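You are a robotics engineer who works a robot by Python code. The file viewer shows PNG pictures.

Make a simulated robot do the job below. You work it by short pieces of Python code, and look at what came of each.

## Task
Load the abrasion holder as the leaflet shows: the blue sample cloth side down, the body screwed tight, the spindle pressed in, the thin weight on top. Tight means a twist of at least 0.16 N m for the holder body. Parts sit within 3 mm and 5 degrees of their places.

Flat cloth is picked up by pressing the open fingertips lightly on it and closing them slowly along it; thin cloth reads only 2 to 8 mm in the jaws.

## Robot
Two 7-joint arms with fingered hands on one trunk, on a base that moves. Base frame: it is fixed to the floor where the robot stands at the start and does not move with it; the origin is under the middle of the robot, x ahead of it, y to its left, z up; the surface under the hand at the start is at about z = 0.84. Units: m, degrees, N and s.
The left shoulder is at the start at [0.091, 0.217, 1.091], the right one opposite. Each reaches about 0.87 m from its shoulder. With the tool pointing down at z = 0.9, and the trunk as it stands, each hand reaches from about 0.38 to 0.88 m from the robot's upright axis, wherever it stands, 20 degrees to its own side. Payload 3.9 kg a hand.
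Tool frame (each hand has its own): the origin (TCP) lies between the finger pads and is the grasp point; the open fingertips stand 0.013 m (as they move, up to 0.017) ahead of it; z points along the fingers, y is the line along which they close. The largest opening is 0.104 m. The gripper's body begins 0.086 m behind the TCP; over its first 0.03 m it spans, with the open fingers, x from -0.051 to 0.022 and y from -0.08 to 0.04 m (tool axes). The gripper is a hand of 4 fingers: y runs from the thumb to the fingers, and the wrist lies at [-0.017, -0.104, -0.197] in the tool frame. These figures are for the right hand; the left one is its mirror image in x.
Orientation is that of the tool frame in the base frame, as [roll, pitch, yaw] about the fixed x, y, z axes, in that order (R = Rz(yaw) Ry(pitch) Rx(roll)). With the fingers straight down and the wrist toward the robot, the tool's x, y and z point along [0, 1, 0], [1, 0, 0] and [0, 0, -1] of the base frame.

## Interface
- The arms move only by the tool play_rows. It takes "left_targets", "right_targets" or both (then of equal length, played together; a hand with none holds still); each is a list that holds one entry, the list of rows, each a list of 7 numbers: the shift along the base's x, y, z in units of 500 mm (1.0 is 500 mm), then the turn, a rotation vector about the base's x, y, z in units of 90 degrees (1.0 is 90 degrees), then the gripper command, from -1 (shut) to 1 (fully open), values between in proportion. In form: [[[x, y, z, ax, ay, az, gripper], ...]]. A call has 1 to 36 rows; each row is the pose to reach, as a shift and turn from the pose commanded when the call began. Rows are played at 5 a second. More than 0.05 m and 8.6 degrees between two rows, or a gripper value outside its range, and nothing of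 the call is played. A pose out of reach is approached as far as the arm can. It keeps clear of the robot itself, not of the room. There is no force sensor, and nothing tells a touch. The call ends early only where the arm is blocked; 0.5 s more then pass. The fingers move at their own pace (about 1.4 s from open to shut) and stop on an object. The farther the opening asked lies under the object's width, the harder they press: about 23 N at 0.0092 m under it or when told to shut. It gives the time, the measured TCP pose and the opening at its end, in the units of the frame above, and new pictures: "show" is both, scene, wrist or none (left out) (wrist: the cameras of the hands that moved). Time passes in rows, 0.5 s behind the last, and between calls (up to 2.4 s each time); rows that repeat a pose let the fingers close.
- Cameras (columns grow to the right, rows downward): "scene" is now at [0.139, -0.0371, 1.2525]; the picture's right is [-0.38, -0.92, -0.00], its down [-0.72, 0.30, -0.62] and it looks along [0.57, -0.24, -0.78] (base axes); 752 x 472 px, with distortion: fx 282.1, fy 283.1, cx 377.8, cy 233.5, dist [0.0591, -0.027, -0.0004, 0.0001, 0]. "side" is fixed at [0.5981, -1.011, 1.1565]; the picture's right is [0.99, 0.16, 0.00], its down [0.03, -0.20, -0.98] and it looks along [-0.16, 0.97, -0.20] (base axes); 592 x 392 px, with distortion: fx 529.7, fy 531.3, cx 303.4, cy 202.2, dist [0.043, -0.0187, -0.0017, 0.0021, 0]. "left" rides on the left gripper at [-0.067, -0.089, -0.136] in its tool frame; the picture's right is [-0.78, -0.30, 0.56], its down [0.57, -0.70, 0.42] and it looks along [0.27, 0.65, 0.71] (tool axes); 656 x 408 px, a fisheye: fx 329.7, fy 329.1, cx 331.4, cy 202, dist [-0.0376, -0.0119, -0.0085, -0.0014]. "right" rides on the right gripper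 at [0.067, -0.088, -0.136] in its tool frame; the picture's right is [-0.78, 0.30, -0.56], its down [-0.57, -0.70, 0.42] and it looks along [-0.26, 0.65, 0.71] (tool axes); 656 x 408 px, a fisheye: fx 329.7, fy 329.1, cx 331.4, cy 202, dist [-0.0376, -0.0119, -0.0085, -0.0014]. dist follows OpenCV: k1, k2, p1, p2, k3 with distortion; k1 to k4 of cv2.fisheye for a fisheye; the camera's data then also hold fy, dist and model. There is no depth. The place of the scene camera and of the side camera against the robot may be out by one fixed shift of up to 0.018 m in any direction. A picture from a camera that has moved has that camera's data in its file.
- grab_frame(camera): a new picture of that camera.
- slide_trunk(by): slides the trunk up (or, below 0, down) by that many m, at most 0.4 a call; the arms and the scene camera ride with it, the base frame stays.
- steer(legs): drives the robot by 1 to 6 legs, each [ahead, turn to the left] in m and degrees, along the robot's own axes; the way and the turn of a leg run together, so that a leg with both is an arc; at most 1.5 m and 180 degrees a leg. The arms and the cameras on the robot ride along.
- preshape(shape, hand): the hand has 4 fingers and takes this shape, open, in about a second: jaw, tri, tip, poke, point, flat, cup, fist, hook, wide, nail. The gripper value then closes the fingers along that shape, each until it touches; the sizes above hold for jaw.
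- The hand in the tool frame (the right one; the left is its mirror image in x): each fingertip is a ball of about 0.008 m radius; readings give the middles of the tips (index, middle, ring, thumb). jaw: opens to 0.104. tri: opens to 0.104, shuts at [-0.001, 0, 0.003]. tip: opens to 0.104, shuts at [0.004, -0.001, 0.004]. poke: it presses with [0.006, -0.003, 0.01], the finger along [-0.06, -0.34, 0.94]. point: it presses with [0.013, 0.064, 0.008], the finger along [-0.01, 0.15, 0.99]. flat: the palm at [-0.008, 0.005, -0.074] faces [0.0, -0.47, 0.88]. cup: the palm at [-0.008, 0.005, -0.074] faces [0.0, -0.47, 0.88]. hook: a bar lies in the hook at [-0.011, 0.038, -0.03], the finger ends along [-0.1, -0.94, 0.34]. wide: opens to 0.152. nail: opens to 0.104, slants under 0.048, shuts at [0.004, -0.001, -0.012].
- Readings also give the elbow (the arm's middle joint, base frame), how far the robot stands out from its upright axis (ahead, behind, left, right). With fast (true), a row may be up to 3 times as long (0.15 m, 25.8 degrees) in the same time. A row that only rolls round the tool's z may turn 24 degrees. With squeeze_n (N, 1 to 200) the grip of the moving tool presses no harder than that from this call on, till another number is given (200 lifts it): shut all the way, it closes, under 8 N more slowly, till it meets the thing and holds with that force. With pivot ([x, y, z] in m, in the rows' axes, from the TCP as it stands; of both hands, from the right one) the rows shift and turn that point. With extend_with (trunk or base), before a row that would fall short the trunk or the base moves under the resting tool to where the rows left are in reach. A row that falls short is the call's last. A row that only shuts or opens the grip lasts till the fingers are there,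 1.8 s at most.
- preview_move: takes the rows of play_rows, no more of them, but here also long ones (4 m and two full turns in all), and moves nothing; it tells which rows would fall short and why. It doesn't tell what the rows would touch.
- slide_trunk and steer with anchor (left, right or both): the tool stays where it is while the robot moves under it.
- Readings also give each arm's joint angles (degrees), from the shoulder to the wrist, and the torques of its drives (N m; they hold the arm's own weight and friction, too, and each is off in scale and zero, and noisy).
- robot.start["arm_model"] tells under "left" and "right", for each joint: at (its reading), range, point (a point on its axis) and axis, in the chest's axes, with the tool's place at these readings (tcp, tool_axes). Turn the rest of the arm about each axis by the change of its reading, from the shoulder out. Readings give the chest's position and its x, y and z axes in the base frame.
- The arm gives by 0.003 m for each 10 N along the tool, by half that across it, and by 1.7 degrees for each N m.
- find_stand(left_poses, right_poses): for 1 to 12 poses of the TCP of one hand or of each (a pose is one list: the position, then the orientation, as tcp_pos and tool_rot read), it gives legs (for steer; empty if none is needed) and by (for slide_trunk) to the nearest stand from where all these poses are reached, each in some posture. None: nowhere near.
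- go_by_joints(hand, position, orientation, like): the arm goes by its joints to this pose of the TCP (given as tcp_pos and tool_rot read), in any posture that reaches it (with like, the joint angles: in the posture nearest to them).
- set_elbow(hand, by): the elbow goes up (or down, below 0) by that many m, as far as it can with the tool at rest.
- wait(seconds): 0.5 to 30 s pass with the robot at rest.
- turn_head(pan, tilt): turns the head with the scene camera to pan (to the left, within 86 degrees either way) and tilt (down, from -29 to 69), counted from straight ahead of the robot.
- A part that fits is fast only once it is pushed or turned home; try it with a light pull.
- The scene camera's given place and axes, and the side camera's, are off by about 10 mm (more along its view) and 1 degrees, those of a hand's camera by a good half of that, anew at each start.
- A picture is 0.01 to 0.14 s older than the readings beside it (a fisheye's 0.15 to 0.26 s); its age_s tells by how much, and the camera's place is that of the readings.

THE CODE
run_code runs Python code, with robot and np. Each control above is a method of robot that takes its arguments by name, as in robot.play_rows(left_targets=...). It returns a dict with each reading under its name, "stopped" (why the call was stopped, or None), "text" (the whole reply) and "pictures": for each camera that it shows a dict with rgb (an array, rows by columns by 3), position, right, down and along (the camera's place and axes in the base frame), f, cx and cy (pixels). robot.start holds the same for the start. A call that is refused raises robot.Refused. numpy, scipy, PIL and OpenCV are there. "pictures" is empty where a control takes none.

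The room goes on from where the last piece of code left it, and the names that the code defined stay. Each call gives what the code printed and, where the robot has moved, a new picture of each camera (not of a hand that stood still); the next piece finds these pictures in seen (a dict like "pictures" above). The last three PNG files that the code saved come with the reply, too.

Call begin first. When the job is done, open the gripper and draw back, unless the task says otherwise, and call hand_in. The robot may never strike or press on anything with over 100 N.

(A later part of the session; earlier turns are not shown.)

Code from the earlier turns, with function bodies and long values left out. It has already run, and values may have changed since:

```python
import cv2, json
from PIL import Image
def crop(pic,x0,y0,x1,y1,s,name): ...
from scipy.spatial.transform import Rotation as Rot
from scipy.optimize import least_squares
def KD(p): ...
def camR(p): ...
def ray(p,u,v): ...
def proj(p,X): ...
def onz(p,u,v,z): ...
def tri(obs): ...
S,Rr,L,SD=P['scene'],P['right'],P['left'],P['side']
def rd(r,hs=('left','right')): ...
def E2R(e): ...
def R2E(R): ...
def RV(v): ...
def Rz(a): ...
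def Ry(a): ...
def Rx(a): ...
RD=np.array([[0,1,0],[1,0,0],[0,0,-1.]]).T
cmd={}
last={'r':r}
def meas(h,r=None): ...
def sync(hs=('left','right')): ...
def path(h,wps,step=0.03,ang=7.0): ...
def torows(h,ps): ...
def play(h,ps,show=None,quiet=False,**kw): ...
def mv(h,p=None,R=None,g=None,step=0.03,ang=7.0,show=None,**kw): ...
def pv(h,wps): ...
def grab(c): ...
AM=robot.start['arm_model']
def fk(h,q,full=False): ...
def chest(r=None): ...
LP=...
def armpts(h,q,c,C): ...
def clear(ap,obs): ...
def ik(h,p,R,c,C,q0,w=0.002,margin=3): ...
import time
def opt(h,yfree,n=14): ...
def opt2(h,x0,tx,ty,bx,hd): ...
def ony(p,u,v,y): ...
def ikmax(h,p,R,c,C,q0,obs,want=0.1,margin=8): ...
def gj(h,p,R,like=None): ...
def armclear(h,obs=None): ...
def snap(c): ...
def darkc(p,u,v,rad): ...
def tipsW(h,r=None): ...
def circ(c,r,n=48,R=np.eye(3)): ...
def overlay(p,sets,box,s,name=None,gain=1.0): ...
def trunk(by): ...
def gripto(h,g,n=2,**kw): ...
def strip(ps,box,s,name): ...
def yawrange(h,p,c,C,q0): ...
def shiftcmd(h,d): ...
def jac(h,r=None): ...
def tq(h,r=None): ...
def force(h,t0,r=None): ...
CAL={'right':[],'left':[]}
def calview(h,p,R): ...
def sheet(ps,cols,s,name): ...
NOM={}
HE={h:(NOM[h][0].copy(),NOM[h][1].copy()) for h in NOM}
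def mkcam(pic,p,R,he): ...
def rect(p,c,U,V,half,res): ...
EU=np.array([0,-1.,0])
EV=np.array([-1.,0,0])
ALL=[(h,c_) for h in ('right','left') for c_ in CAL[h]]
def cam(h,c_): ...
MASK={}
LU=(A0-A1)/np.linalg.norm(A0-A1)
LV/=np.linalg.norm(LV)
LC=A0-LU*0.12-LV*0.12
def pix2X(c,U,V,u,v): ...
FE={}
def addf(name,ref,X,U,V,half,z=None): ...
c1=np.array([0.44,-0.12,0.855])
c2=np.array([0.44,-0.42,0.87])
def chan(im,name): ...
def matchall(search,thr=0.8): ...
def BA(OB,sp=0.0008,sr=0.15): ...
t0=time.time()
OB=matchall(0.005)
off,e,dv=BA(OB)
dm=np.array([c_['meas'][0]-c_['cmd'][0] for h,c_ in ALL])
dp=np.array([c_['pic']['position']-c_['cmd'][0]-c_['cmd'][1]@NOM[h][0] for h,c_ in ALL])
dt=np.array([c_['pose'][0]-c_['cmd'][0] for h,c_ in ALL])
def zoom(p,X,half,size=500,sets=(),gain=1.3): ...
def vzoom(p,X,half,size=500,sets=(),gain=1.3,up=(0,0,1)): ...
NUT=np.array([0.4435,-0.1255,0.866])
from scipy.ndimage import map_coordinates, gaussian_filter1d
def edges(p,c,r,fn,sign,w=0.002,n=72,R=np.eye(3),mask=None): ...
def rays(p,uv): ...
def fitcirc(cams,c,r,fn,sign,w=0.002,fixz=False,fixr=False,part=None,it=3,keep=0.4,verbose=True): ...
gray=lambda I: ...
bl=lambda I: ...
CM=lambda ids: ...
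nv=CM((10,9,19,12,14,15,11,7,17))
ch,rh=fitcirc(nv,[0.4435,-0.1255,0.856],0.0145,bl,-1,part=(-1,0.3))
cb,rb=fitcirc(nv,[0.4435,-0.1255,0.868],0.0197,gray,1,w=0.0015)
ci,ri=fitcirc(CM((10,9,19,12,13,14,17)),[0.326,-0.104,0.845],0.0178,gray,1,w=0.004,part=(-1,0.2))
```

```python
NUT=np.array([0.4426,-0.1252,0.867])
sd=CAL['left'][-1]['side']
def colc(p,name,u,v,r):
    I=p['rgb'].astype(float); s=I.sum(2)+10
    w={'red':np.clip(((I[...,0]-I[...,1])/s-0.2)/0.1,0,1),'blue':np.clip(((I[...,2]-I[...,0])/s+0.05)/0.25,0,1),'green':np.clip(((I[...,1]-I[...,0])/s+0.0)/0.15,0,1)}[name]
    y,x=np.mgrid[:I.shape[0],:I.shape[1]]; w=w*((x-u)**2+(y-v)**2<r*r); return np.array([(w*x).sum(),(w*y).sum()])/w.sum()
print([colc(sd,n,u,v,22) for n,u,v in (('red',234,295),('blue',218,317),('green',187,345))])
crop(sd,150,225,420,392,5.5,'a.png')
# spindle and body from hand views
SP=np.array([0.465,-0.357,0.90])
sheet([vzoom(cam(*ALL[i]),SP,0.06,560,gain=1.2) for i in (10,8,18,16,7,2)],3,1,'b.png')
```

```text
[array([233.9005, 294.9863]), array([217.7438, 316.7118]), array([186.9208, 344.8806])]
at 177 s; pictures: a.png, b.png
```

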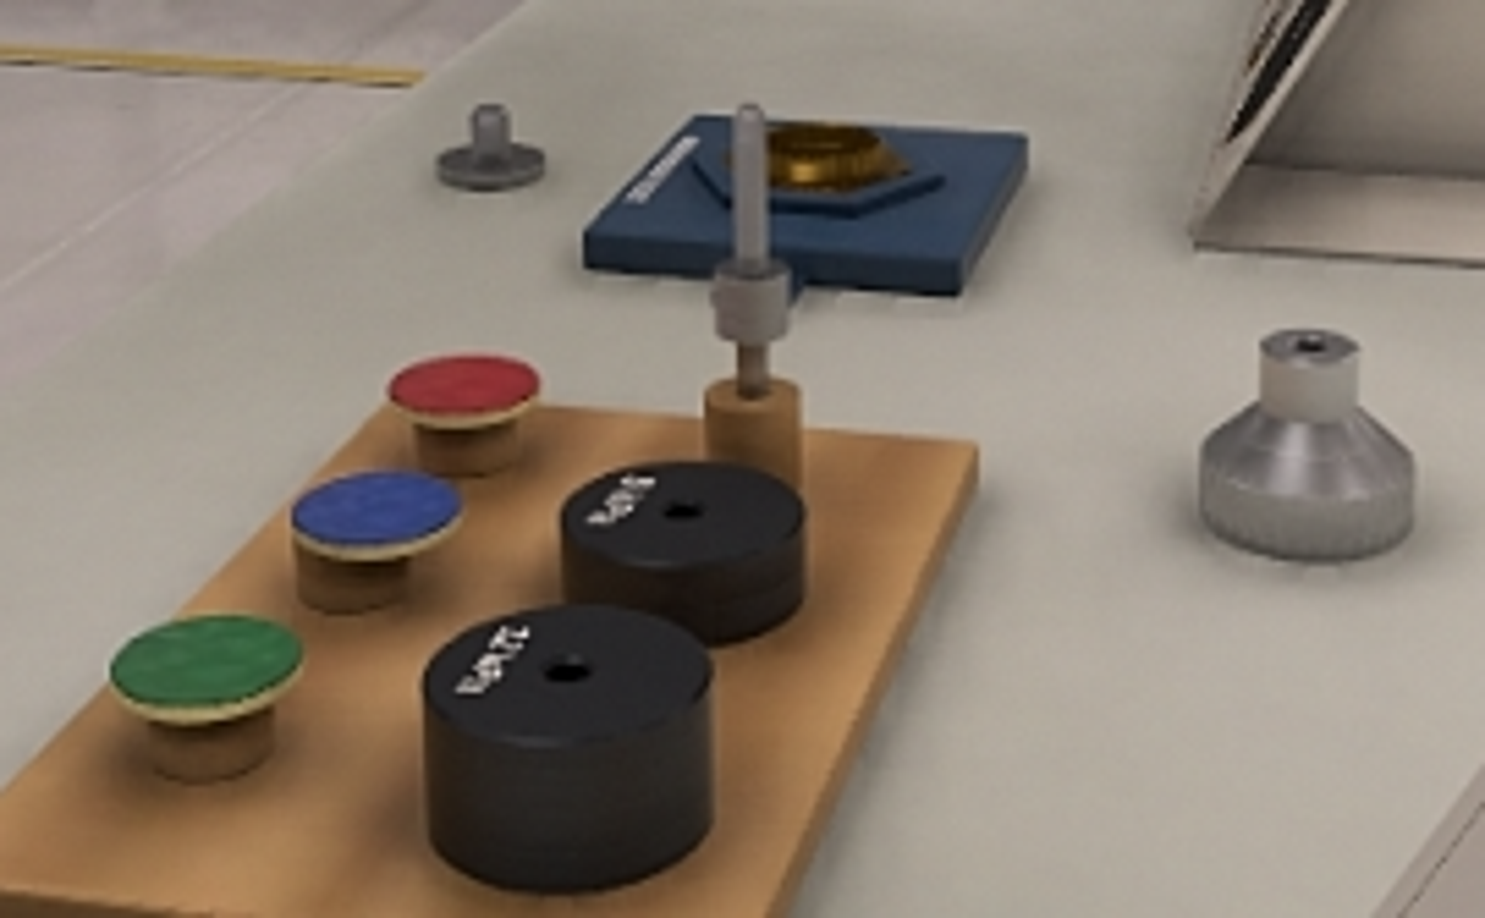

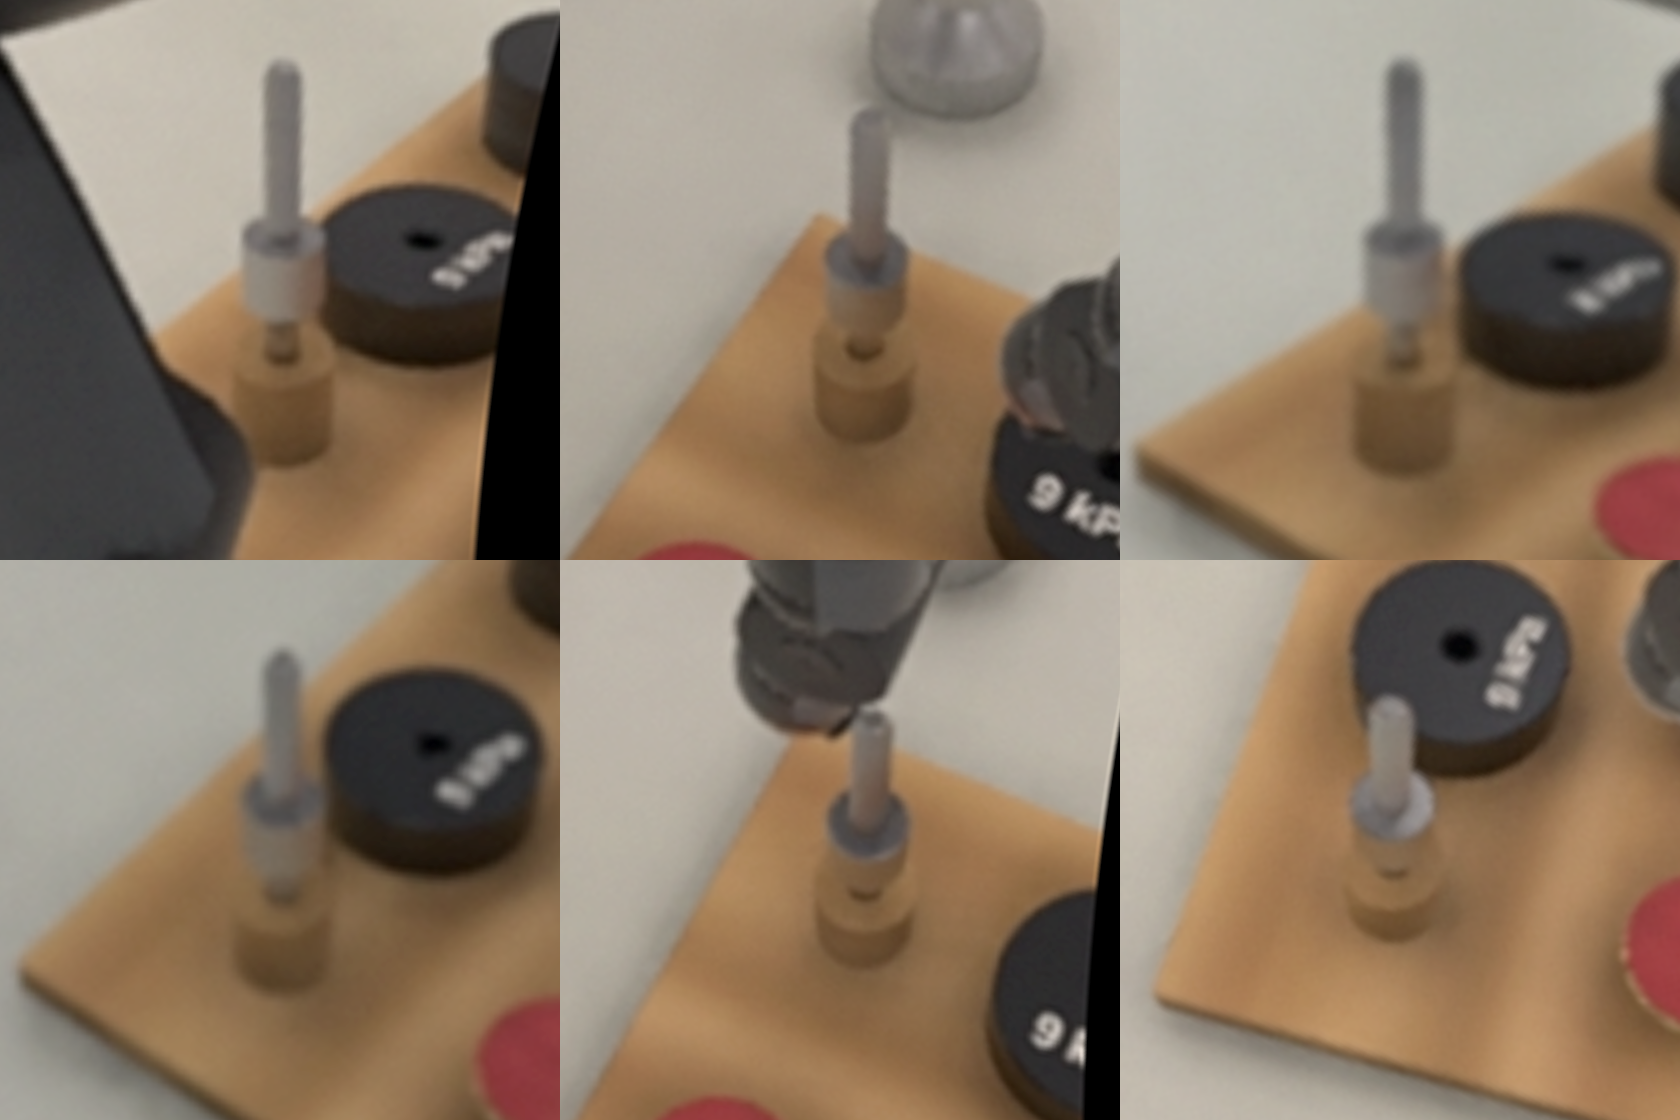

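```python
def vz2uv(p,X,half,size,a,b,up=(0,0,1)):
    X=np.array(X,float); o=np.array(p['position']); d=(X-o)/np.linalg.norm(X-o); U=np.cross(d,up); U/=np.linalg.norm(U); V=np.cross(d,U)
    n=size//2; res=half/n; return proj(p,X+U*(a%size-n)*res+V*(b%size-n)*res)[0]
def triv(lst,X,half,size): return tri([(cam(*ALL[i]),*vz2uv(cam(*ALL[i]),X,half,size,a,b)) for i,a,b in lst])
spt=triv([(10,283,64),(8,870,114),(18,1403,63),(16,282,658),(7,873,719),(2,1390,708)],SP,0.06,560); print('spindle top',spt)
spc=triv([(10,283,236),(8,867,258),(18,1404,239),(16,282,797),(7,869,822),(2,1392,805)],SP,0.06,560); print('collar top',spc)
w9h=triv([(10,423,241),(18,1568,264),(16,434,744),(2,1460,647)],SP,0.06,560); print('w9 hole',w9h)
obs=[]
for i in (0,1,2,3,4,11,14,15):
    cm=cam(*ALL[i]); uv=proj(cm,[0.604,-0.329,0.886])[0]; obs.append((cm,*darkc(cm,*uv,5)))
bh=tri(obs); print('body hole',bh)
f5=lambda a,b:(150+a/5.5-0.5,225+b/5.5-0.5)
pts=[(FE['red']['X'],(233.9,294.99)),(FE['blue']['X'],(217.74,316.71)),(FE['green']['X'],(186.92,344.88)),(spt[0],f5(751,107)),(spc[0],f5(752,271)),(w9h[0],f5(683,511)),(bh[0],f5(1310,346)),(FE['txt']['X'],f5(662,170)),
     (FE['t12']['X'],f5(494,660)),(np.array([0.3243,-0.0963,0.846]),f5(490,160)),(NUT,f5(820,138))]
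def sidecam(pic,x):
    q=dict(pic); M=camR(SD)@Rot.from_rotvec(x[3:]).as_matrix(); q['position']=SD['position']+x[:3]; q['right'],q['down'],q['along']=M[:,0],M[:,1],M[:,2]; return q
s=least_squares(lambda x:np.r_[(proj(sidecam(sd,x),[a for a,b in pts])-[b for a,b in pts]).ravel()/0.3,x[:3]/0.02,x[3:]/0.02],np.zeros(6),x_scale=0.001,loss='soft_l1'); SX=s.x
print(SX,(proj(sidecam(sd,SX),[a for a,b in pts])-[b for a,b in pts]).round(1).T)
def side(): return sidecam(snap('side'),SX)
# handover search
c,C=chest(); print(c)
def frame(z,y):
    z=np.array(z,float);z/=np.linalg.norm(z);y=np.array(y,float);y=y-z*(y@z);y/=np.linalg.norm(y);return np.c_[np.cross(y,z),y,z]
def marg(h,q): rg=np.array(AM[h]['range']); return np.minimum(q-rg[:,0],rg[:,1]-q).min()
H=np.array([0.42,-0.03,1.12])
for h,z,q0 in (('right',[0,1,0],[38,90,-50,112,90,-36,15]),('left',[0,-1,0],[60,60,-70,120,40,-60,60])):
    for a in (-90,-45,0,45,90):
        R_=frame(z,[np.cos(np.radians(a)),0,np.sin(np.radians(a))]); q,e,ea=ik(h,H,R_,c,C,q0); print(h,a,np.round(q),round(e,4),round(ea,1),round(marg(h,q)))
```

```text
spindle top (array([ 0.4678, -0.362 ,  0.9485]), [0.0005, 0.0004, 0.0003, 0.0003, 0.0003, 0.0002])
collar top (array([ 0.4677, -0.3621,  0.9071]), [0.0004, 0.0001, 0.0002, 0.0002, 0.0003, 0.0005])
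w9 hole (array([ 0.4636, -0.4242,  0.8719]), [0.0002, 0.0004, 0.0002, 0.0003])
body hole (array([ 0.6026, -0.3336,  0.8845]), [0.0006, 0.0002, 0.0002, 0.0004, 0.0002, 0.0002, 0.0002, 0.0001])
[ 0.0011 -0.0142 -0.0104 -0.0046  0.004   0.0047] [[-0.2  0.1  0.1 -0.2 -0.1 -0.   0.1  0.2  0.1  0.2 -0.8]
 [-0.5  0.5 -0.1 -0.2 -0.2 -0.1  0.2 -0.2  0.5  0.1  0.5]]
[-0.0595  0.0034  1.2666]
right -90 [ 59.  80. -58. 127. 127. -44. 132.] 0.0 0.0 17
right -45 [ 14.  63. -28. 139.  68. -36. 123.] 0.0 0.0 5
right 0 [ 25.  76. -45. 136. 123.  10.  35.] 0.0 0.0 8
right 45 [ -2.  24.  -8. 117. 131. -42. -36.] 0.0 0.0 27
right 90 [ 11.  17.  -4.  96. 143. -74. -82.] 0.0 0.0 21
left -90 [ 39.  60. -38. 128.  98. -55. 152.] 0.0 0.0 16
left -45 [ 14.  43. -31. 137.  50. -50. 128.] 0.0 0.0 7
left 0 [  1.  34. -33. 133.  39. -21.  82.] 0.0 0.0 11
left 45 [ 19.  50. -54. 118.  43.  30.  53.] 0.0 0.0 26
left 90 [ 36.  47. -67.  97.  25.  63.  35.] 0.0 0.0 47
at 177 s; pictures: none, as the robot has not moved
```

```python
shiftcmd('right',off['right']); shiftcmd('left',off['left'])
mv('left',[0.42,0.0,1.05],Rz(-20)@RD); mv('left',[0.44,0.18,1.12],Rz(-20)@RD)
def hcam(h,pose=None,wait=0.5):
    if wait: last['r']=robot.wait(seconds=wait)
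    pic=snap(h); c_=mkcam(pic,*(pose or cmd[h]),HE[h]); c_['tool']=(pose or cmd[h]); c_['h']=h; return c_
BL=np.array([0.39415,-0.43175,0.8706]); RA=Rz(54)@RD
mv('right',[0.40,-0.45,1.03],Rz(20)@RD,g=-0.05)
mv('right',[BL[0],BL[1],0.97],RA)
mv('right',[BL[0],BL[1],0.895],RA,step=0.015)
v=hcam('right'); sd=side()
print(fitcirc([(v,None)],BL,0.0186,bl,-1,fixz=True))
print(tipsW('right'))
Image.fromarray(np.hstack([vzoom(v,BL+[0,0,0.01],0.06,700,sets=[circ(BL,0.0186),tipsW('right')]),vzoom(sd,BL+[0,0,0.02],0.08,700,sets=[circ(BL,0.0186),tipsW('right')])])).save('a.png')
```

```text
left t 177.9 pos [0.4214 0.0023 1.0505] err mm [1.4 2.3 0.5] rot err [-0.1  0.1 -0.3] open 0.0521 J [68.2, 56.9, -75.1, 134.1, 41.8, -74.8, 78.4]
left t 179.7 pos [0.438  0.1816 1.1205] err mm [-2.   1.6  0.5] rot err [-0.1  0.1 -0.3] open 0.0521 J [64.8, 97.0, -62.3, 141.9, 68.7, -54.4, 53.2]
right t 181.3 pos [ 0.3998 -0.451   1.0296] err mm [-0.2 -1.  -0.4] rot err [-0.3  0.3  0.2] open 0.05 J [38.4, 120.7, -61.1, 122.3, 115.7, -24.4, -14.9]
right t 182.8 pos [ 0.3927 -0.4333  0.9695] err mm [-1.5 -1.5 -0.5] rot err [-0.1 -0.1  0. ] open 0.05 J [43.1, 106.9, -66.0, 106.4, 139.7, -42.5, -68.5]
right t 184.3 pos [ 0.3941 -0.4303  0.896 ] err mm [-0.   1.5  1. ] rot err [-0.1 -0.1  0. ] open 0.05 J [38.3, 97.9, -67.9, 100.6, 137.5, -37.0, -72.5]
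c [ 393.51 -432.89  870.6 ] dia 37.2 n 72 med 0.14
(array([ 0.3935, -0.4329,  0.8706]), np.float64(0.018599449503524695))
[[ 0.4057 -0.3978  0.8918]
 [ 0.4227 -0.4102  0.8917]
 [ 0.4148 -0.4535  0.9503]
 [ 0.3747 -0.4577  0.8938]]
at 185 s; pictures: scene, right, left, side, a.png
```

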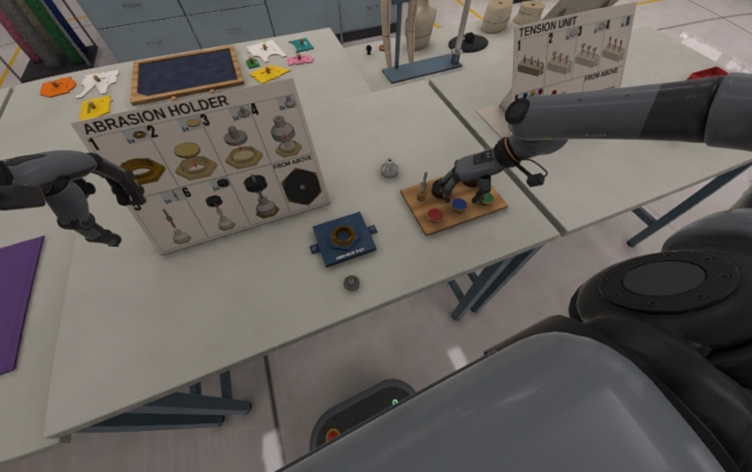

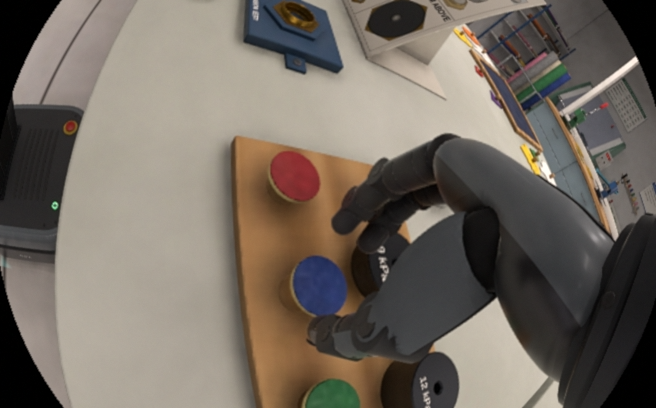

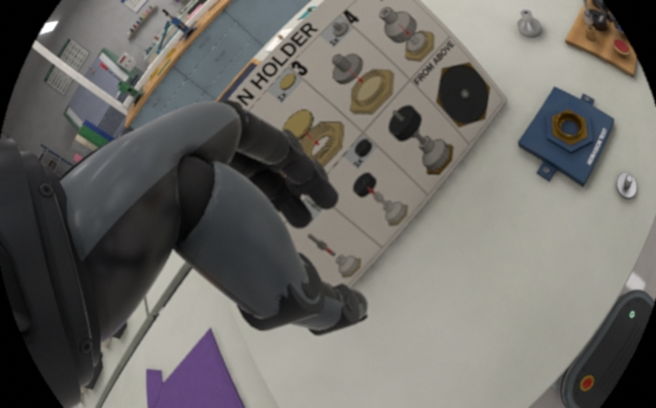

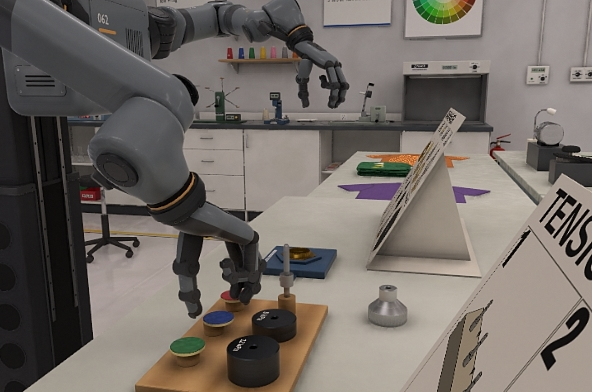

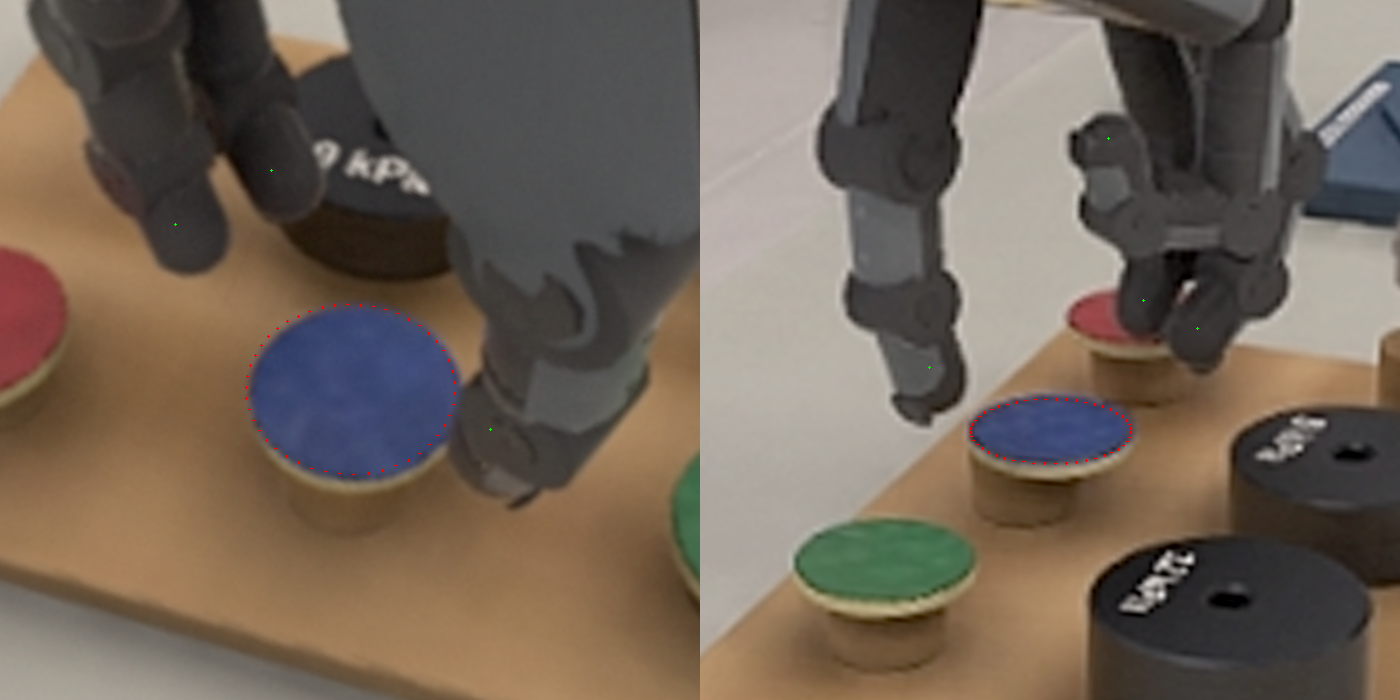

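```python
RES=0.0004
for n,f in FE.items():
    hx,hy=[int(round(a/RES)) for a in f['half']]; H_=max(hx,hy); cr=cam(*ALL[f['ref']])
    f['T']=chan(rect(cr,f['X'],f['U'],f['V'],H_*RES,RES)[0],n)[H_-hy:H_+hy+1,H_-hx:H_+hx+1]
SKIP=set()
def matchone(cm,h,search=0.005,thr=0.85):
    out=[]
    for n,f in FE.items():
        if n in SKIP: continue
        hx,hy=[int(round(a/RES)) for a in f['half']]; s=int(round(search/RES)); H=max(hx,hy)+s; N=np.cross(f['U'],f['V'])
        o=np.array(cm['position']); dd=(f['X']-o)/np.linalg.norm(f['X']-o)
        if abs(dd@N)<0.3 or dd@np.array(cm['along'])<0.5: continue
        im,uv=rect(cm,f['X'],f['U'],f['V'],H*RES,RES); I=chan(im,n)[H-hy-s:H+hy+s+1,H-hx-s:H+hx+s+1]
        m=cv2.GaussianBlur(cv2.matchTemplate(I,f['T'],cv2.TM_CCOEFF_NORMED),(0,0),0.7); _,mx,_,(x,y)=cv2.minMaxLoc(m)
        if mx<thr or x in (0,2*s) or y in (0,2*s): continue
        sub=uv[H-hy+y-s:H+hy+y-s+1,H-hx+x-s:H+hx+x-s+1].reshape(-1,2)
        if sub.min()<0 or sub[:,0].max()>655 or sub[:,1].max()>407 or MASK[h][sub[:,1].astype(int),sub[:,0].astype(int)].mean()>0.04: continue
        dx=0.5*(m[y,x-1]-m[y,x+1])/(m[y,x-1]-2*m[y,x]+m[y,x+1]); dy=0.5*(m[y-1,x]-m[y+1,x])/(m[y-1,x]-2*m[y,x]+m[y+1,x])
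        out.append((n,proj(cm,f['X']+f['U']*(x+dx-s)*RES+f['V']*(y+dy-s)*RES)[0]))
    return out
def locate(v,verbose=True,sp=0.001,sr=0.15):
    h=v['h']; p0,R0=v['tool']; ob=matchone(v,h)
    if not ob: print('no landmarks'); return v
    X=np.array([FE[n]['X'] for n,_ in ob]); UV=np.array([u for _,u in ob])
    pose=lambda x:(p0+x[:3],Rot.from_rotvec(x[3:]).as_matrix()@R0)
    f=lambda x:np.r_[(proj(mkcam(v,*pose(x),HE[h]),X)-UV).ravel()/0.2,x[:3]/sp,np.degrees(x[3:])/sr]
    s=least_squares(f,np.zeros(6),x_scale=0.001,loss='soft_l1',f_scale=1.5); w=mkcam(v,*pose(s.x),HE[h]); w['tool']=pose(s.x)
    sdv=np.sqrt(np.diag(np.linalg.inv(s.jac.T@s.jac)))
    if verbose: print('locate',h,[n for n,_ in ob],'d mm',(s.x[:3]*1000).round(1),'+-',(sdv[:3]*1000).round(1),'rot',np.degrees(s.x[3:]).round(2),'res',np.abs(f(s.x)[:2*len(ob)]*0.2).max().round(2),'read',((meas(h)[0]-p0)*1000).round(1))
    return w
v=locate(v)
tg=BL+[0,0,0.0016]+RA@np.array([0.0007,0,0])
mv('right',tg+[0,0,0.006]-(v['tool'][0]-cmd['right'][0]),RA,step=0.01)
v=locate(hcam('right')); print(v['tool'][0]-tg)
mv('right',cmd['right'][0]+tg-v['tool'][0],RA,step=0.004)
v=locate(hcam('right')); print(v['tool'][0]-tg); sd=side()
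def tipsT(v): return v['tool'][0]+np.array(last['r'][v['h']+'_fingertips'])@v['tool'][1].T
print(tipsT(v))
Image.fromarray(np.hstack([vzoom(v,BL,0.05,700,sets=[circ(BL,0.0186),tipsT(v)]),vzoom(sd,BL+[0,0,0.01],0.06,700,sets=[circ(BL,0.0186),tipsT(v)])])).save('a.png')
```

```text
locate right ['red'] d mm [0.7 0.8 1.1] +- [0.7 0.6 1. ] rot [ 0.03 -0.01 -0.02] res 0.03 read [0.  1.4 1.1]
right t 185.5 pos [ 0.3942 -0.4311  0.8794] err mm [1.3 1.1 2.3] rot err [-0.2  0.3 -0.1] open 0.05 J [36.9, 95.9, -68.1, 98.8, 137.4, -36.0, -74.0]
locate right ['red'] d mm [0.7 0.7 1.2] +- [0.7 0.6 0.9] rot [ 0.03 -0.   -0.02] res 0.02 read [1.5 1.2 2.4]
[-0.     -0.0001  0.0061]
right t 186.7 pos [ 0.3928 -0.4309  0.8725] err mm [-0.1  1.1  1.5] rot err [-0.2  0.1 -0.1] open 0.05 J [36.4, 95.1, -68.1, 98.2, 137.5, -35.7, -74.6]
locate right ['red'] d mm [-0.   0.9  0.6] +- [0.6 0.6 0.8] rot [0.02 0.   0.  ] res 0.02 read [-0.4  1.2  1.6]
[-0.0007  0.0002 -0.0006]
[[ 0.4043 -0.3985  0.8675]
 [ 0.4213 -0.4109  0.8674]
 [ 0.4133 -0.4544  0.9258]
 [ 0.3734 -0.4584  0.8691]]
at 187 s; pictures: scene, right, side, a.png
```

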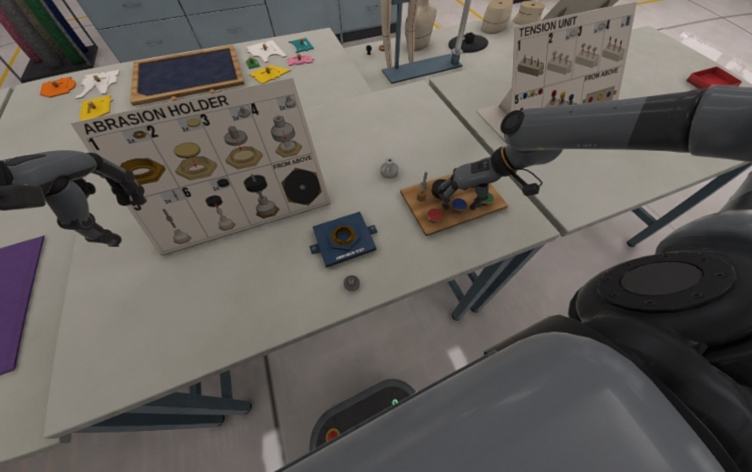

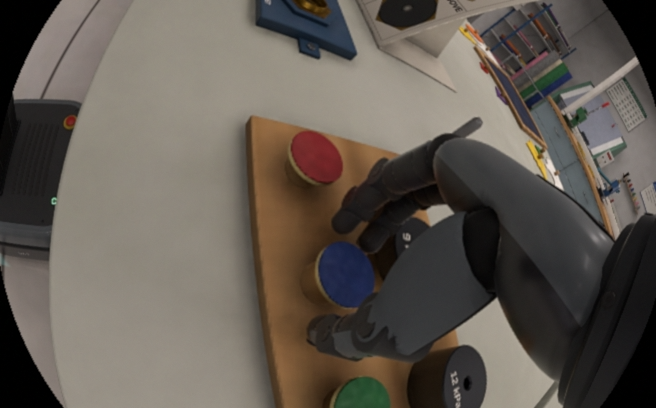

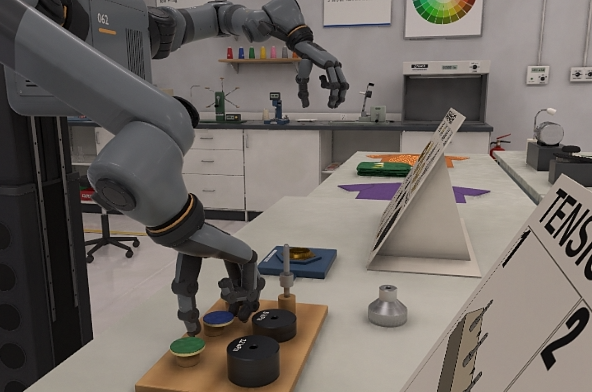

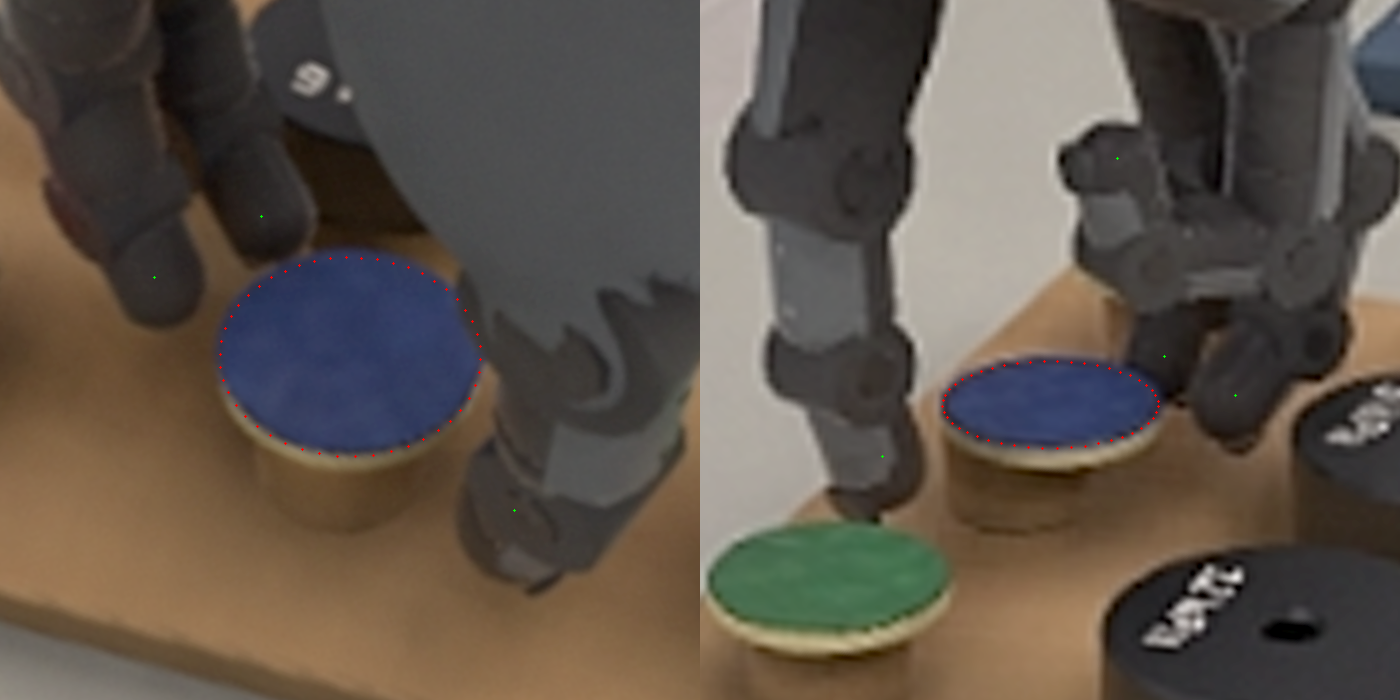

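```python
print(colc(sd,'blue',218,317,22),colc(CAL['left'][-1]['side'],'blue',218,317,22))
print(fitcirc([(v,MASK['right'])],BL,0.0186,bl,-1,fixz=True))
print(fitcirc([(sd,None)],BL,0.0186,bl,-1,fixz=True,w=0.003))
print(fitcirc([(sidecam(CAL['left'][-1]['side'],SX),None)],BL,0.0186,bl,-1,fixz=True,w=0.003))
strip([CAL['left'][-1]['side'],sd],(190,295,250,345),10,'a.png')
```

```text
[218.3385 316.5027] [217.7438 316.7118]
c [ 395.38 -431.54  870.6 ] dia 38.1 n 55 med 0.16
(array([ 0.3954, -0.4315,  0.8706]), np.float64(0.019048287244350183))
c [ 394.33 -431.5   870.6 ] dia 37.04 n 67 med 0.4
(array([ 0.3943, -0.4315,  0.8706]), np.float64(0.018520880872047785))
c [ 394.28 -431.26  870.6 ] dia 37.51 n 72 med 0.31
(array([ 0.3943, -0.4313,  0.8706]), np.float64(0.018753698687814124))
at 187 s; pictures: a.png
```

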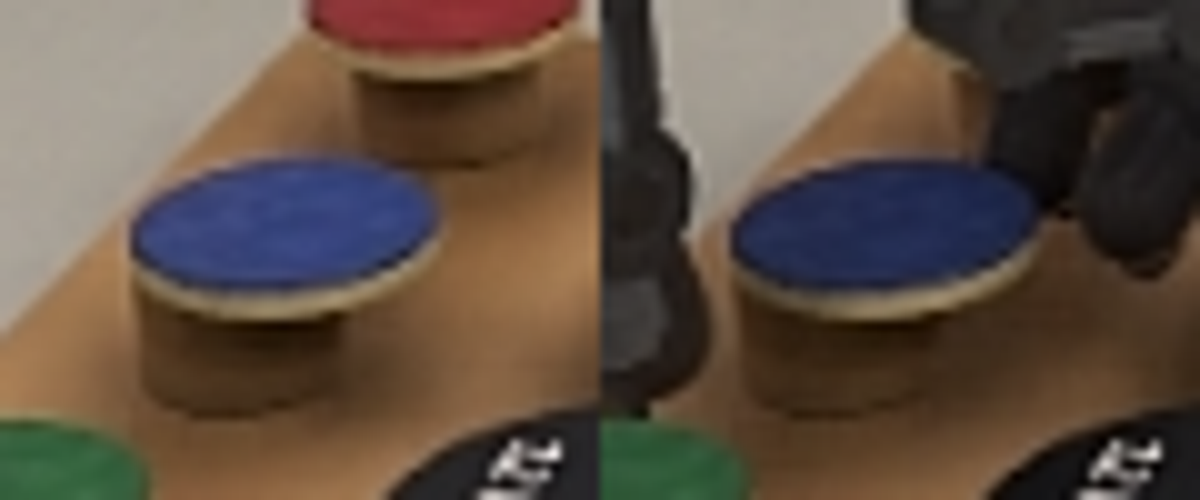

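```python
mv('right',cmd['right'][0]+[0.0012,0,0.0008],RA)
gripto('right',-1,n=6,squeeze_n=5)
v0=hcam('right'); sd0=side()
mv('right',cmd['right'][0]+[0,0,0.03],RA,step=0.006)
v=hcam('right'); sd=side(); print(last['r']['right_fingertips'],last['r']['right_opening'])
B2=BL+[0,0,0.03]
sheet([vzoom(v0,BL,0.05,600),vzoom(sd0,BL+[0,0,0.01],0.06,600),vzoom(v,B2,0.05,600),vzoom(sd,B2+[0,0,0.01],0.06,600)],2,1,'a.png')
```

```text
right t 187.7 pos [ 0.3947 -0.4332  0.8718] err mm [ 0.6 -1.2 -0. ] rot err [-0.2  0.   0.1] open 0.05 J [36.5, 94.9, -68.0, 97.8, 137.4, -36.0, -74.5]
right grip -1 t 189.7 open 0.0293 tips [[0.0087, 0.0206, 0.0042], [-0.0112, 0.0209, 0.0037], [-0.0299, -0.0059, -0.0607], [0.0003, -0.0269, 0.0031]]
right t 191.7 pos [ 0.3943 -0.4316  0.9019] err mm [0.2 0.4 0.1] rot err [-0.2  0.1 -0.1] open 0.029 J [37.7, 98.8, -66.6, 101.3, 137.3, -37.4, -71.8]
[[0.0085, 0.0209, 0.0051], [-0.0112, 0.0209, 0.0037], [-0.0297, -0.005, -0.0626], [0.0003, -0.0269, 0.0031]] 0.029
at 192 s; pictures: scene, right, side, a.png
```

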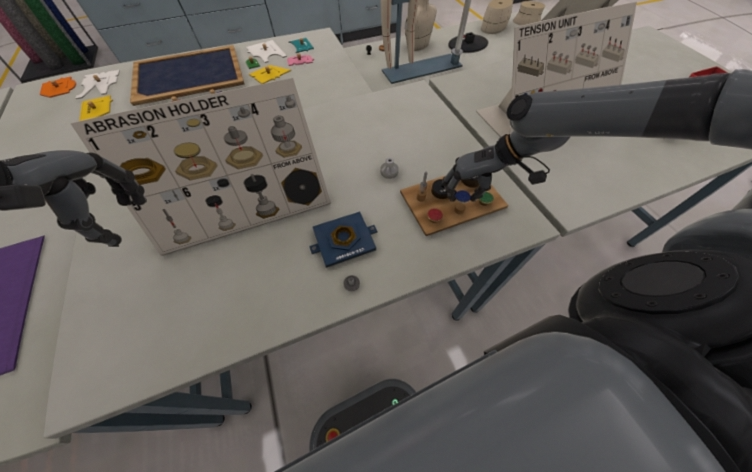

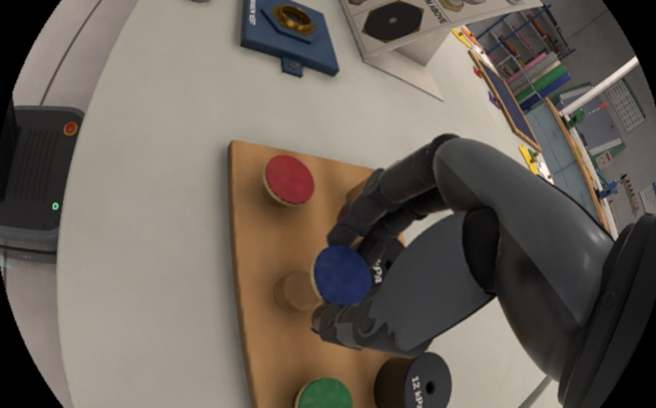

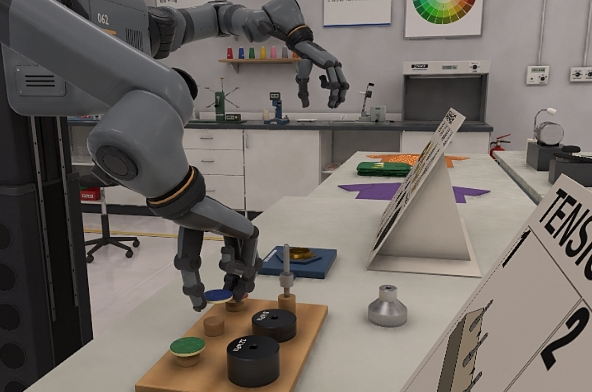

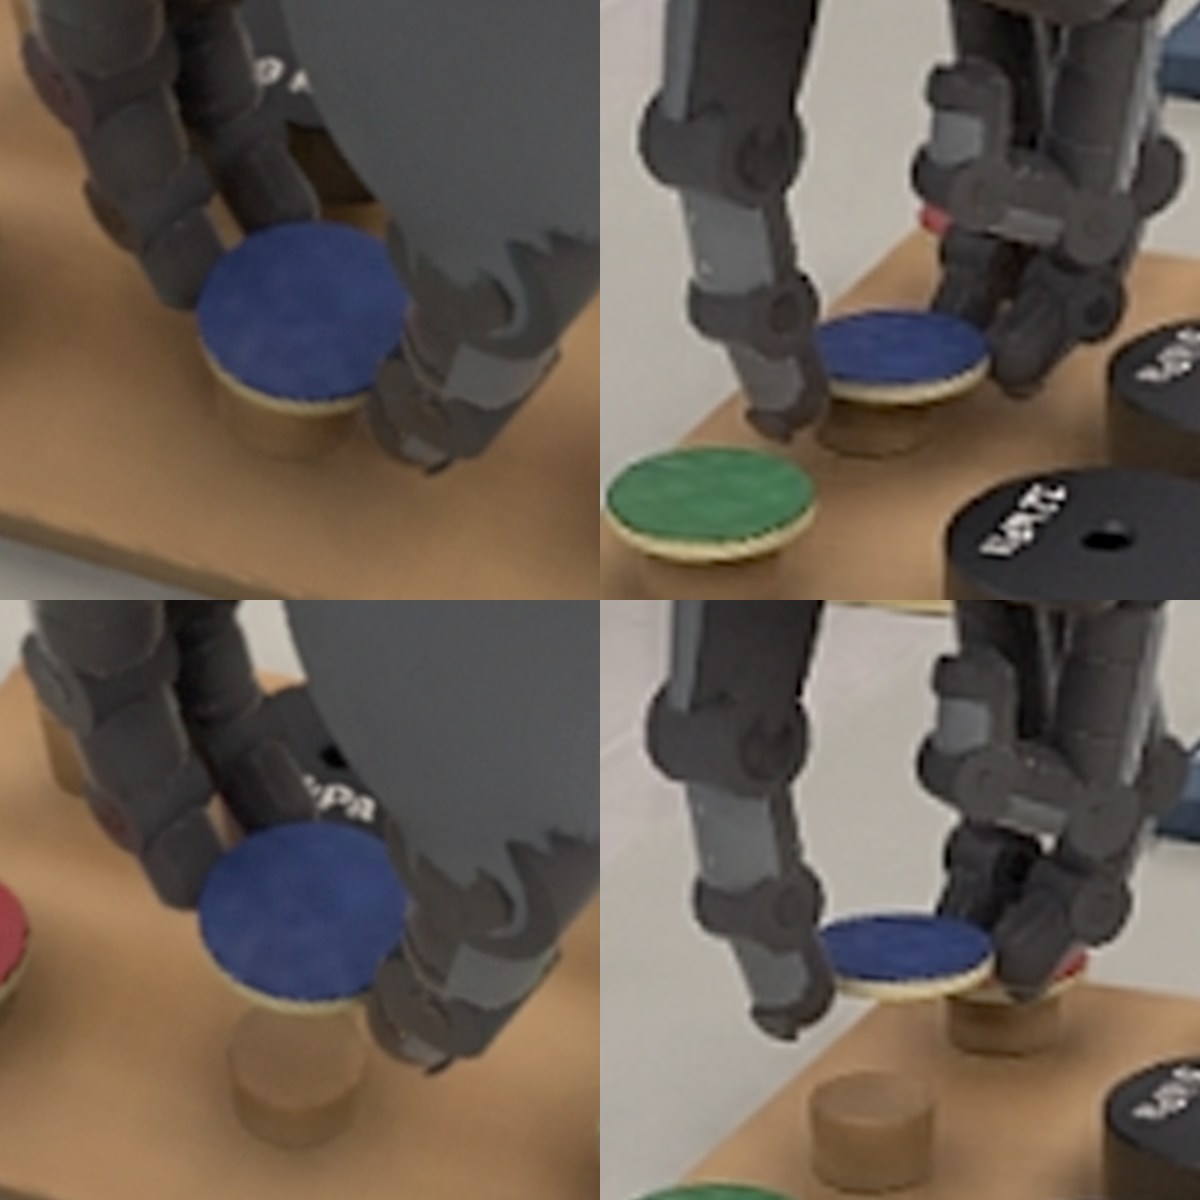

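```python
SKIP.add('blue')
p,R=v['tool']; cc,rr=fitcirc([(v,None)],p+R@[0,-0.002,0.0016],0.0188,bl,-1,fixr=True); print(R.T@(cc-p))
cc,rr=fitcirc([(v,None),(sd,None)],p+R@[0,-0.002,0.0016],0.0188,bl,-1); print(R.T@(cc-p))
mv('right',[0.40,-0.42,1.02],Rz(30)@RD,step=0.02)
H=np.array([0.45,-0.02,1.06])
def RH(h,a): return frame([0,1 if h=='right' else -1,0],[np.cos(np.radians(a)),0,np.sin(np.radians(a))])
c,C=chest()
def simpath(h,wps,verbose=True):
    q=np.array(last['r'][h+'_joint angles']); ps=path(h,wps,step=0.05,ang=12); worst=99; cl=9; em=0
    for p,R,g in ps:
        q,e,ea=ik(h,p,R,c,C,q,margin=0.5); worst=min(worst,marg(h,q)); em=max(em,e); _,_,ap=armpts(h,q,c,C); cl=min(cl,clear(ap,LP).min())
    print(h,np.round(q),'min margin',round(worst),'end',round(marg(h,q)),'err',round(em,4),'leaflet',round(cl,3),'low z',(ap[:,2]-ap[:,3]).min().round(3),'elb',ap[8,:3].round(2))
for a in (-90,-60,-45,-30,0):
    print(a); simpath('right',[(H-[0,0.15,0],RH('right',a)),(H,None)]); simpath('left',[(H+[0,0.15,0],RH('left',a)),(H,None)])
simpath('left',[(H+[0,0.15,0],RH('left',30)),(H,None)])
```

```text
c [ 389.96 -435.09  905.72] dia 37.6 n 48 med 0.19
[ 0.0016 -0.0049 -0.0039]
c [ 393.65 -432.24  900.42] dia 35.63 n 130 med 0.65
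[ 0.0003 -0.0004  0.0014]
right t 193.8 pos [ 0.3971 -0.4199  1.0206] err mm [-2.9  0.1  0.6] rot err [ 0.  -0.  -0.2] open 0.029 J [40.4, 117.9, -61.7, 122.6, 121.5, -26.7, -27.0]
-90
right [ 62.  72. -70. 117. 126. -40. 124.] min margin 21 end 27 err 0.0 leaflet 0.145 low z 0.965 elb [ 0.19 -0.45  1.27]
left [ 66.  69. -74. 119. 120. -34. 133.] min margin 6 end 25 err 0.0 leaflet 0.149 low z 0.965 elb [0.22 0.44 1.27]
-60
right [  88.   75. -104.  126.  126.   -4.  102.] min margin 16 end 18 err 0.0 leaflet 0.119 low z 0.967 elb [ 0.2  -0.44  1.34]
left [ 49.  70. -69. 128.  66. -19. 148.] min margin 5 end 16 err 0.0 leaflet 0.128 low z 0.967 elb [0.19 0.46 1.22]
-45
right [ 82.  75. -99. 124. 156.   2.  59.] min margin 3 end 8 err 0.0 leaflet 0.11 low z 0.974 elb [ 0.2  -0.45  1.33]
left [  90.   69. -107.  125.  154.   11.   66.] min margin 5 end 10 err 0.0 leaflet 0.119 low z 0.974 elb [0.24 0.42 1.34]
-30
right [ 60.  76. -77. 123. 162.   4.  31.] min margin 1 end 2 err 0.0 leaflet 0.105 low z 0.985 elb [ 0.18 -0.47  1.27]
left [ 67.  71. -84. 124. 163.  12.  33.] min margin 1 end 1 err 0.0 leaflet 0.113 low z 0.985 elb [0.22 0.45 1.27]
0
right [ 19.  60. -38. 117. 159.  -6. -11.] min margin 1 end 5 err 0.0 leaflet 0.107 low z 0.993 elb [ 0.11 -0.46  1.13]
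left [ 23.  57. -44. 120. 146.   3.  -0.] min margin 3 end 18 err 0.0 leaflet 0.115 low z 0.993 elb [0.14 0.45 1.12]
left [ 43.  59. -81. 114.  75.  43.  46.] min margin 2 end 30 err 0.0 leaflet 0.132 low z 0.943 elb [0.19 0.43 1.16]
at 194 s; pictures: scene, right, side
```

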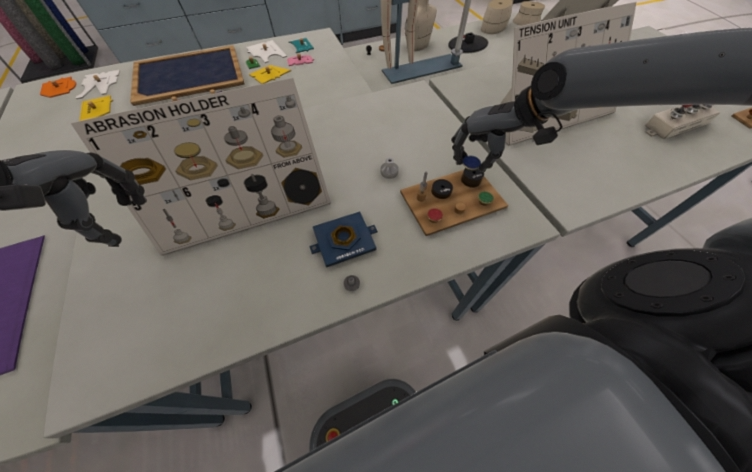

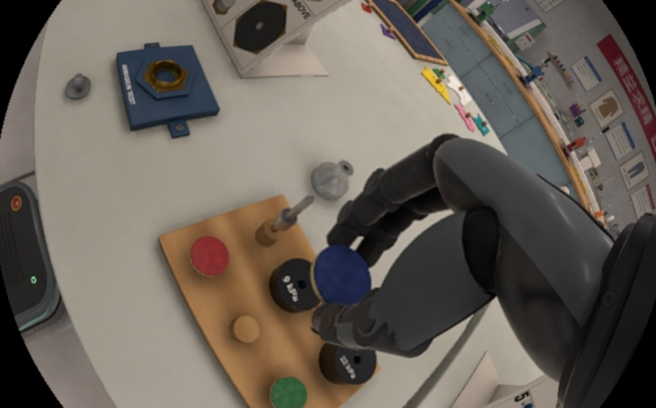

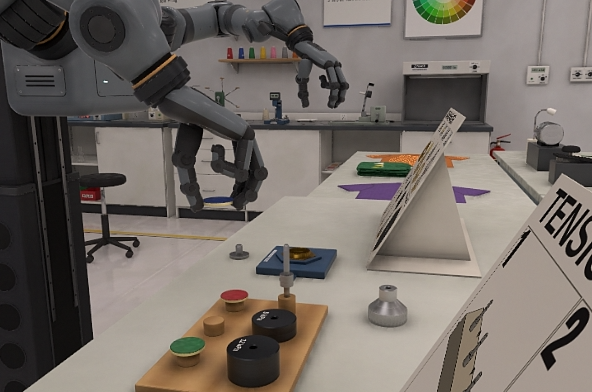

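```python
def hoframes(az,el,a,sgn):
    M=Rz(az)@Rx(el); return M@RH('right',a),M@RH('left',a+90*sgn)
res=[]; qr0=[50,85,-65,115,110,-40,40]; ql0=[60,60,-70,120,60,-50,70]
t0=time.time()
for az in (-30,0,30):
  for el in (-35,0,35):
    for a in (-105,-90,-75,-30,-15,0,15):
      for sgn in (1,-1):
        if not -125<a+90*sgn<45: continue
        Ra,Rb_=hoframes(az,el,a,sgn); qa,ea,_=ik('right',H,Ra,c,C,qr0,w=0.01); qb,eb,_=ik('left',H,Rb_,c,C,ql0,w=0.01)
        if max(ea,eb)>0.002: continue
        sc=min(marg('right',qa),marg('left',qb),-qa[5],-qb[5]); res.append((sc,az,el,a,sgn,np.round(qa),np.round(qb)))
res.sort(key=lambda x:-x[0])
for x in res[:10]: print(x)
print(time.time()-t0)
```

```text
(np.float64(23.51085174207047), 30, -35, -30, -1, array([ 61.,  69., -67., 120.,  94., -39.,  72.]), array([ 15.,  47., -34., 115., 130., -32., 123.]))
(np.float64(19.506017570986444), 0, 0, -105, 1, array([ 69.,  69., -74., 109., 139., -49., 126.]), array([  5.,  38., -35., 124.,  45., -22.,  92.]))
(np.float64(19.33519943029721), 0, 0, 15, -1, array([  3.,  37., -22., 117., 121., -21.,  -3.]), array([ 45.,  66., -57., 125.,  90., -34., 139.]))
(np.float64(18.982824717108628), 30, -35, 0, -1, array([ 49.,  66., -55., 114., 116., -33.,  22.]), array([  1.,  34., -33., 125.,  72., -20., 139.]))
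(np.float64(16.625772198102435), 30, -35, -15, -1, array([ 57.,  70., -64., 119., 104., -32.,  49.]), array([ 15.,  50., -39., 122., 117., -17., 123.]))
(np.float64(14.957416616219291), 0, -35, 15, -1, array([ 15.,  53., -36., 129.,  45., -29.,  64.]), array([ 16.,  41., -30., 109., 123., -42.,  92.]))
(np.float64(12.974109044195973), 30, 0, -105, 1, array([ 72.,  50., -71.,  81., 140., -84., 105.]), array([-23., -10., -36., 124.,  -8., -29.,  90.]))
(np.float64(12.863950439227978), 0, -35, 0, -1, array([ 17.,  53., -38., 131.,  37., -40.,  85.]), array([ 22.,  44., -33., 103., 131., -50., 100.]))
(np.float64(12.518607487483564), -30, -35, 15, -1, array([  1.,  28., -40., 131., -14., -50.,  93.]), array([ 36.,  34., -34.,  79., 136., -80.,  81.]))
(np.float64(11.256797298940256), 0, -35, -15, -1, array([ 24.,  57., -43., 133.,  36., -49., 105.]), array([ 29.,  44., -36.,  96., 139., -60., 107.]))
15.615070819854736
at 194 s; pictures: none, as the robot has not moved
```

```python
H=np.array([0.45,-0.02,1.08]); Ra,Rl=hoframes(0,0,15,-1)
def simjoint(h,q1):
    q0=np.array(last['r'][h+'_joint angles']); c,C=chest(); lo=9;cl=9
    for t in np.linspace(0,1,15):
        p,R_,ap=armpts(h,q0+(q1-q0)*t,c,C); lo=min(lo,(ap[:,2]-ap[:,3]).min()); cl=min(cl,clear(ap,LP).min())
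    print(h,'low',round(lo,3),'leaflet',round(cl,3))
mv('right',[0.42,-0.40,1.13],Rz(20)@RD)
PA=H+[0,-0.12,0.05]
qa,e,_=ik('right',PA,Ra,c,C,[3,37,-22,117,121,-21,-3],w=0.01); print(np.round(qa),e); simjoint('right',qa)
gj('right',PA,Ra,qa)
print(last['r']['right_fingertips'])
PB=H+[0,0.12,0.0]
qb,e,_=ik('left',PB,Rl,c,C,[45,66,-57,125,90,-34,139],w=0.01); print(np.round(qb),e); simjoint('left',qb); simpath('left',[(PB,Rl)])
```

```text
right t 195.2 pos [ 0.4174 -0.4021  1.1303] err mm [-2.6 -2.1  0.3] rot err [0.1 0.3 0.2] open 0.029 J [49.9, 124.0, -54.5, 126.7, 114.9, -38.0, -2.8]
[ -4.  47.  -1. 120. 130. -33.   4.] 7.342734533646937e-05
right low 1.012 leaflet 0.144
Traceback (most recent call last):
  File "code41", line 11, in <module>
    gj('right',PA,Ra,qa)
    ~~^^^^^^^^^^^^^^^^^^
  File "code13", line 5, in gj
    r=robot.go_by_joints(**a); last['r']=r
Refused: it found no way there; nothing moved
at 195 s; pictures: scene, right, side
```

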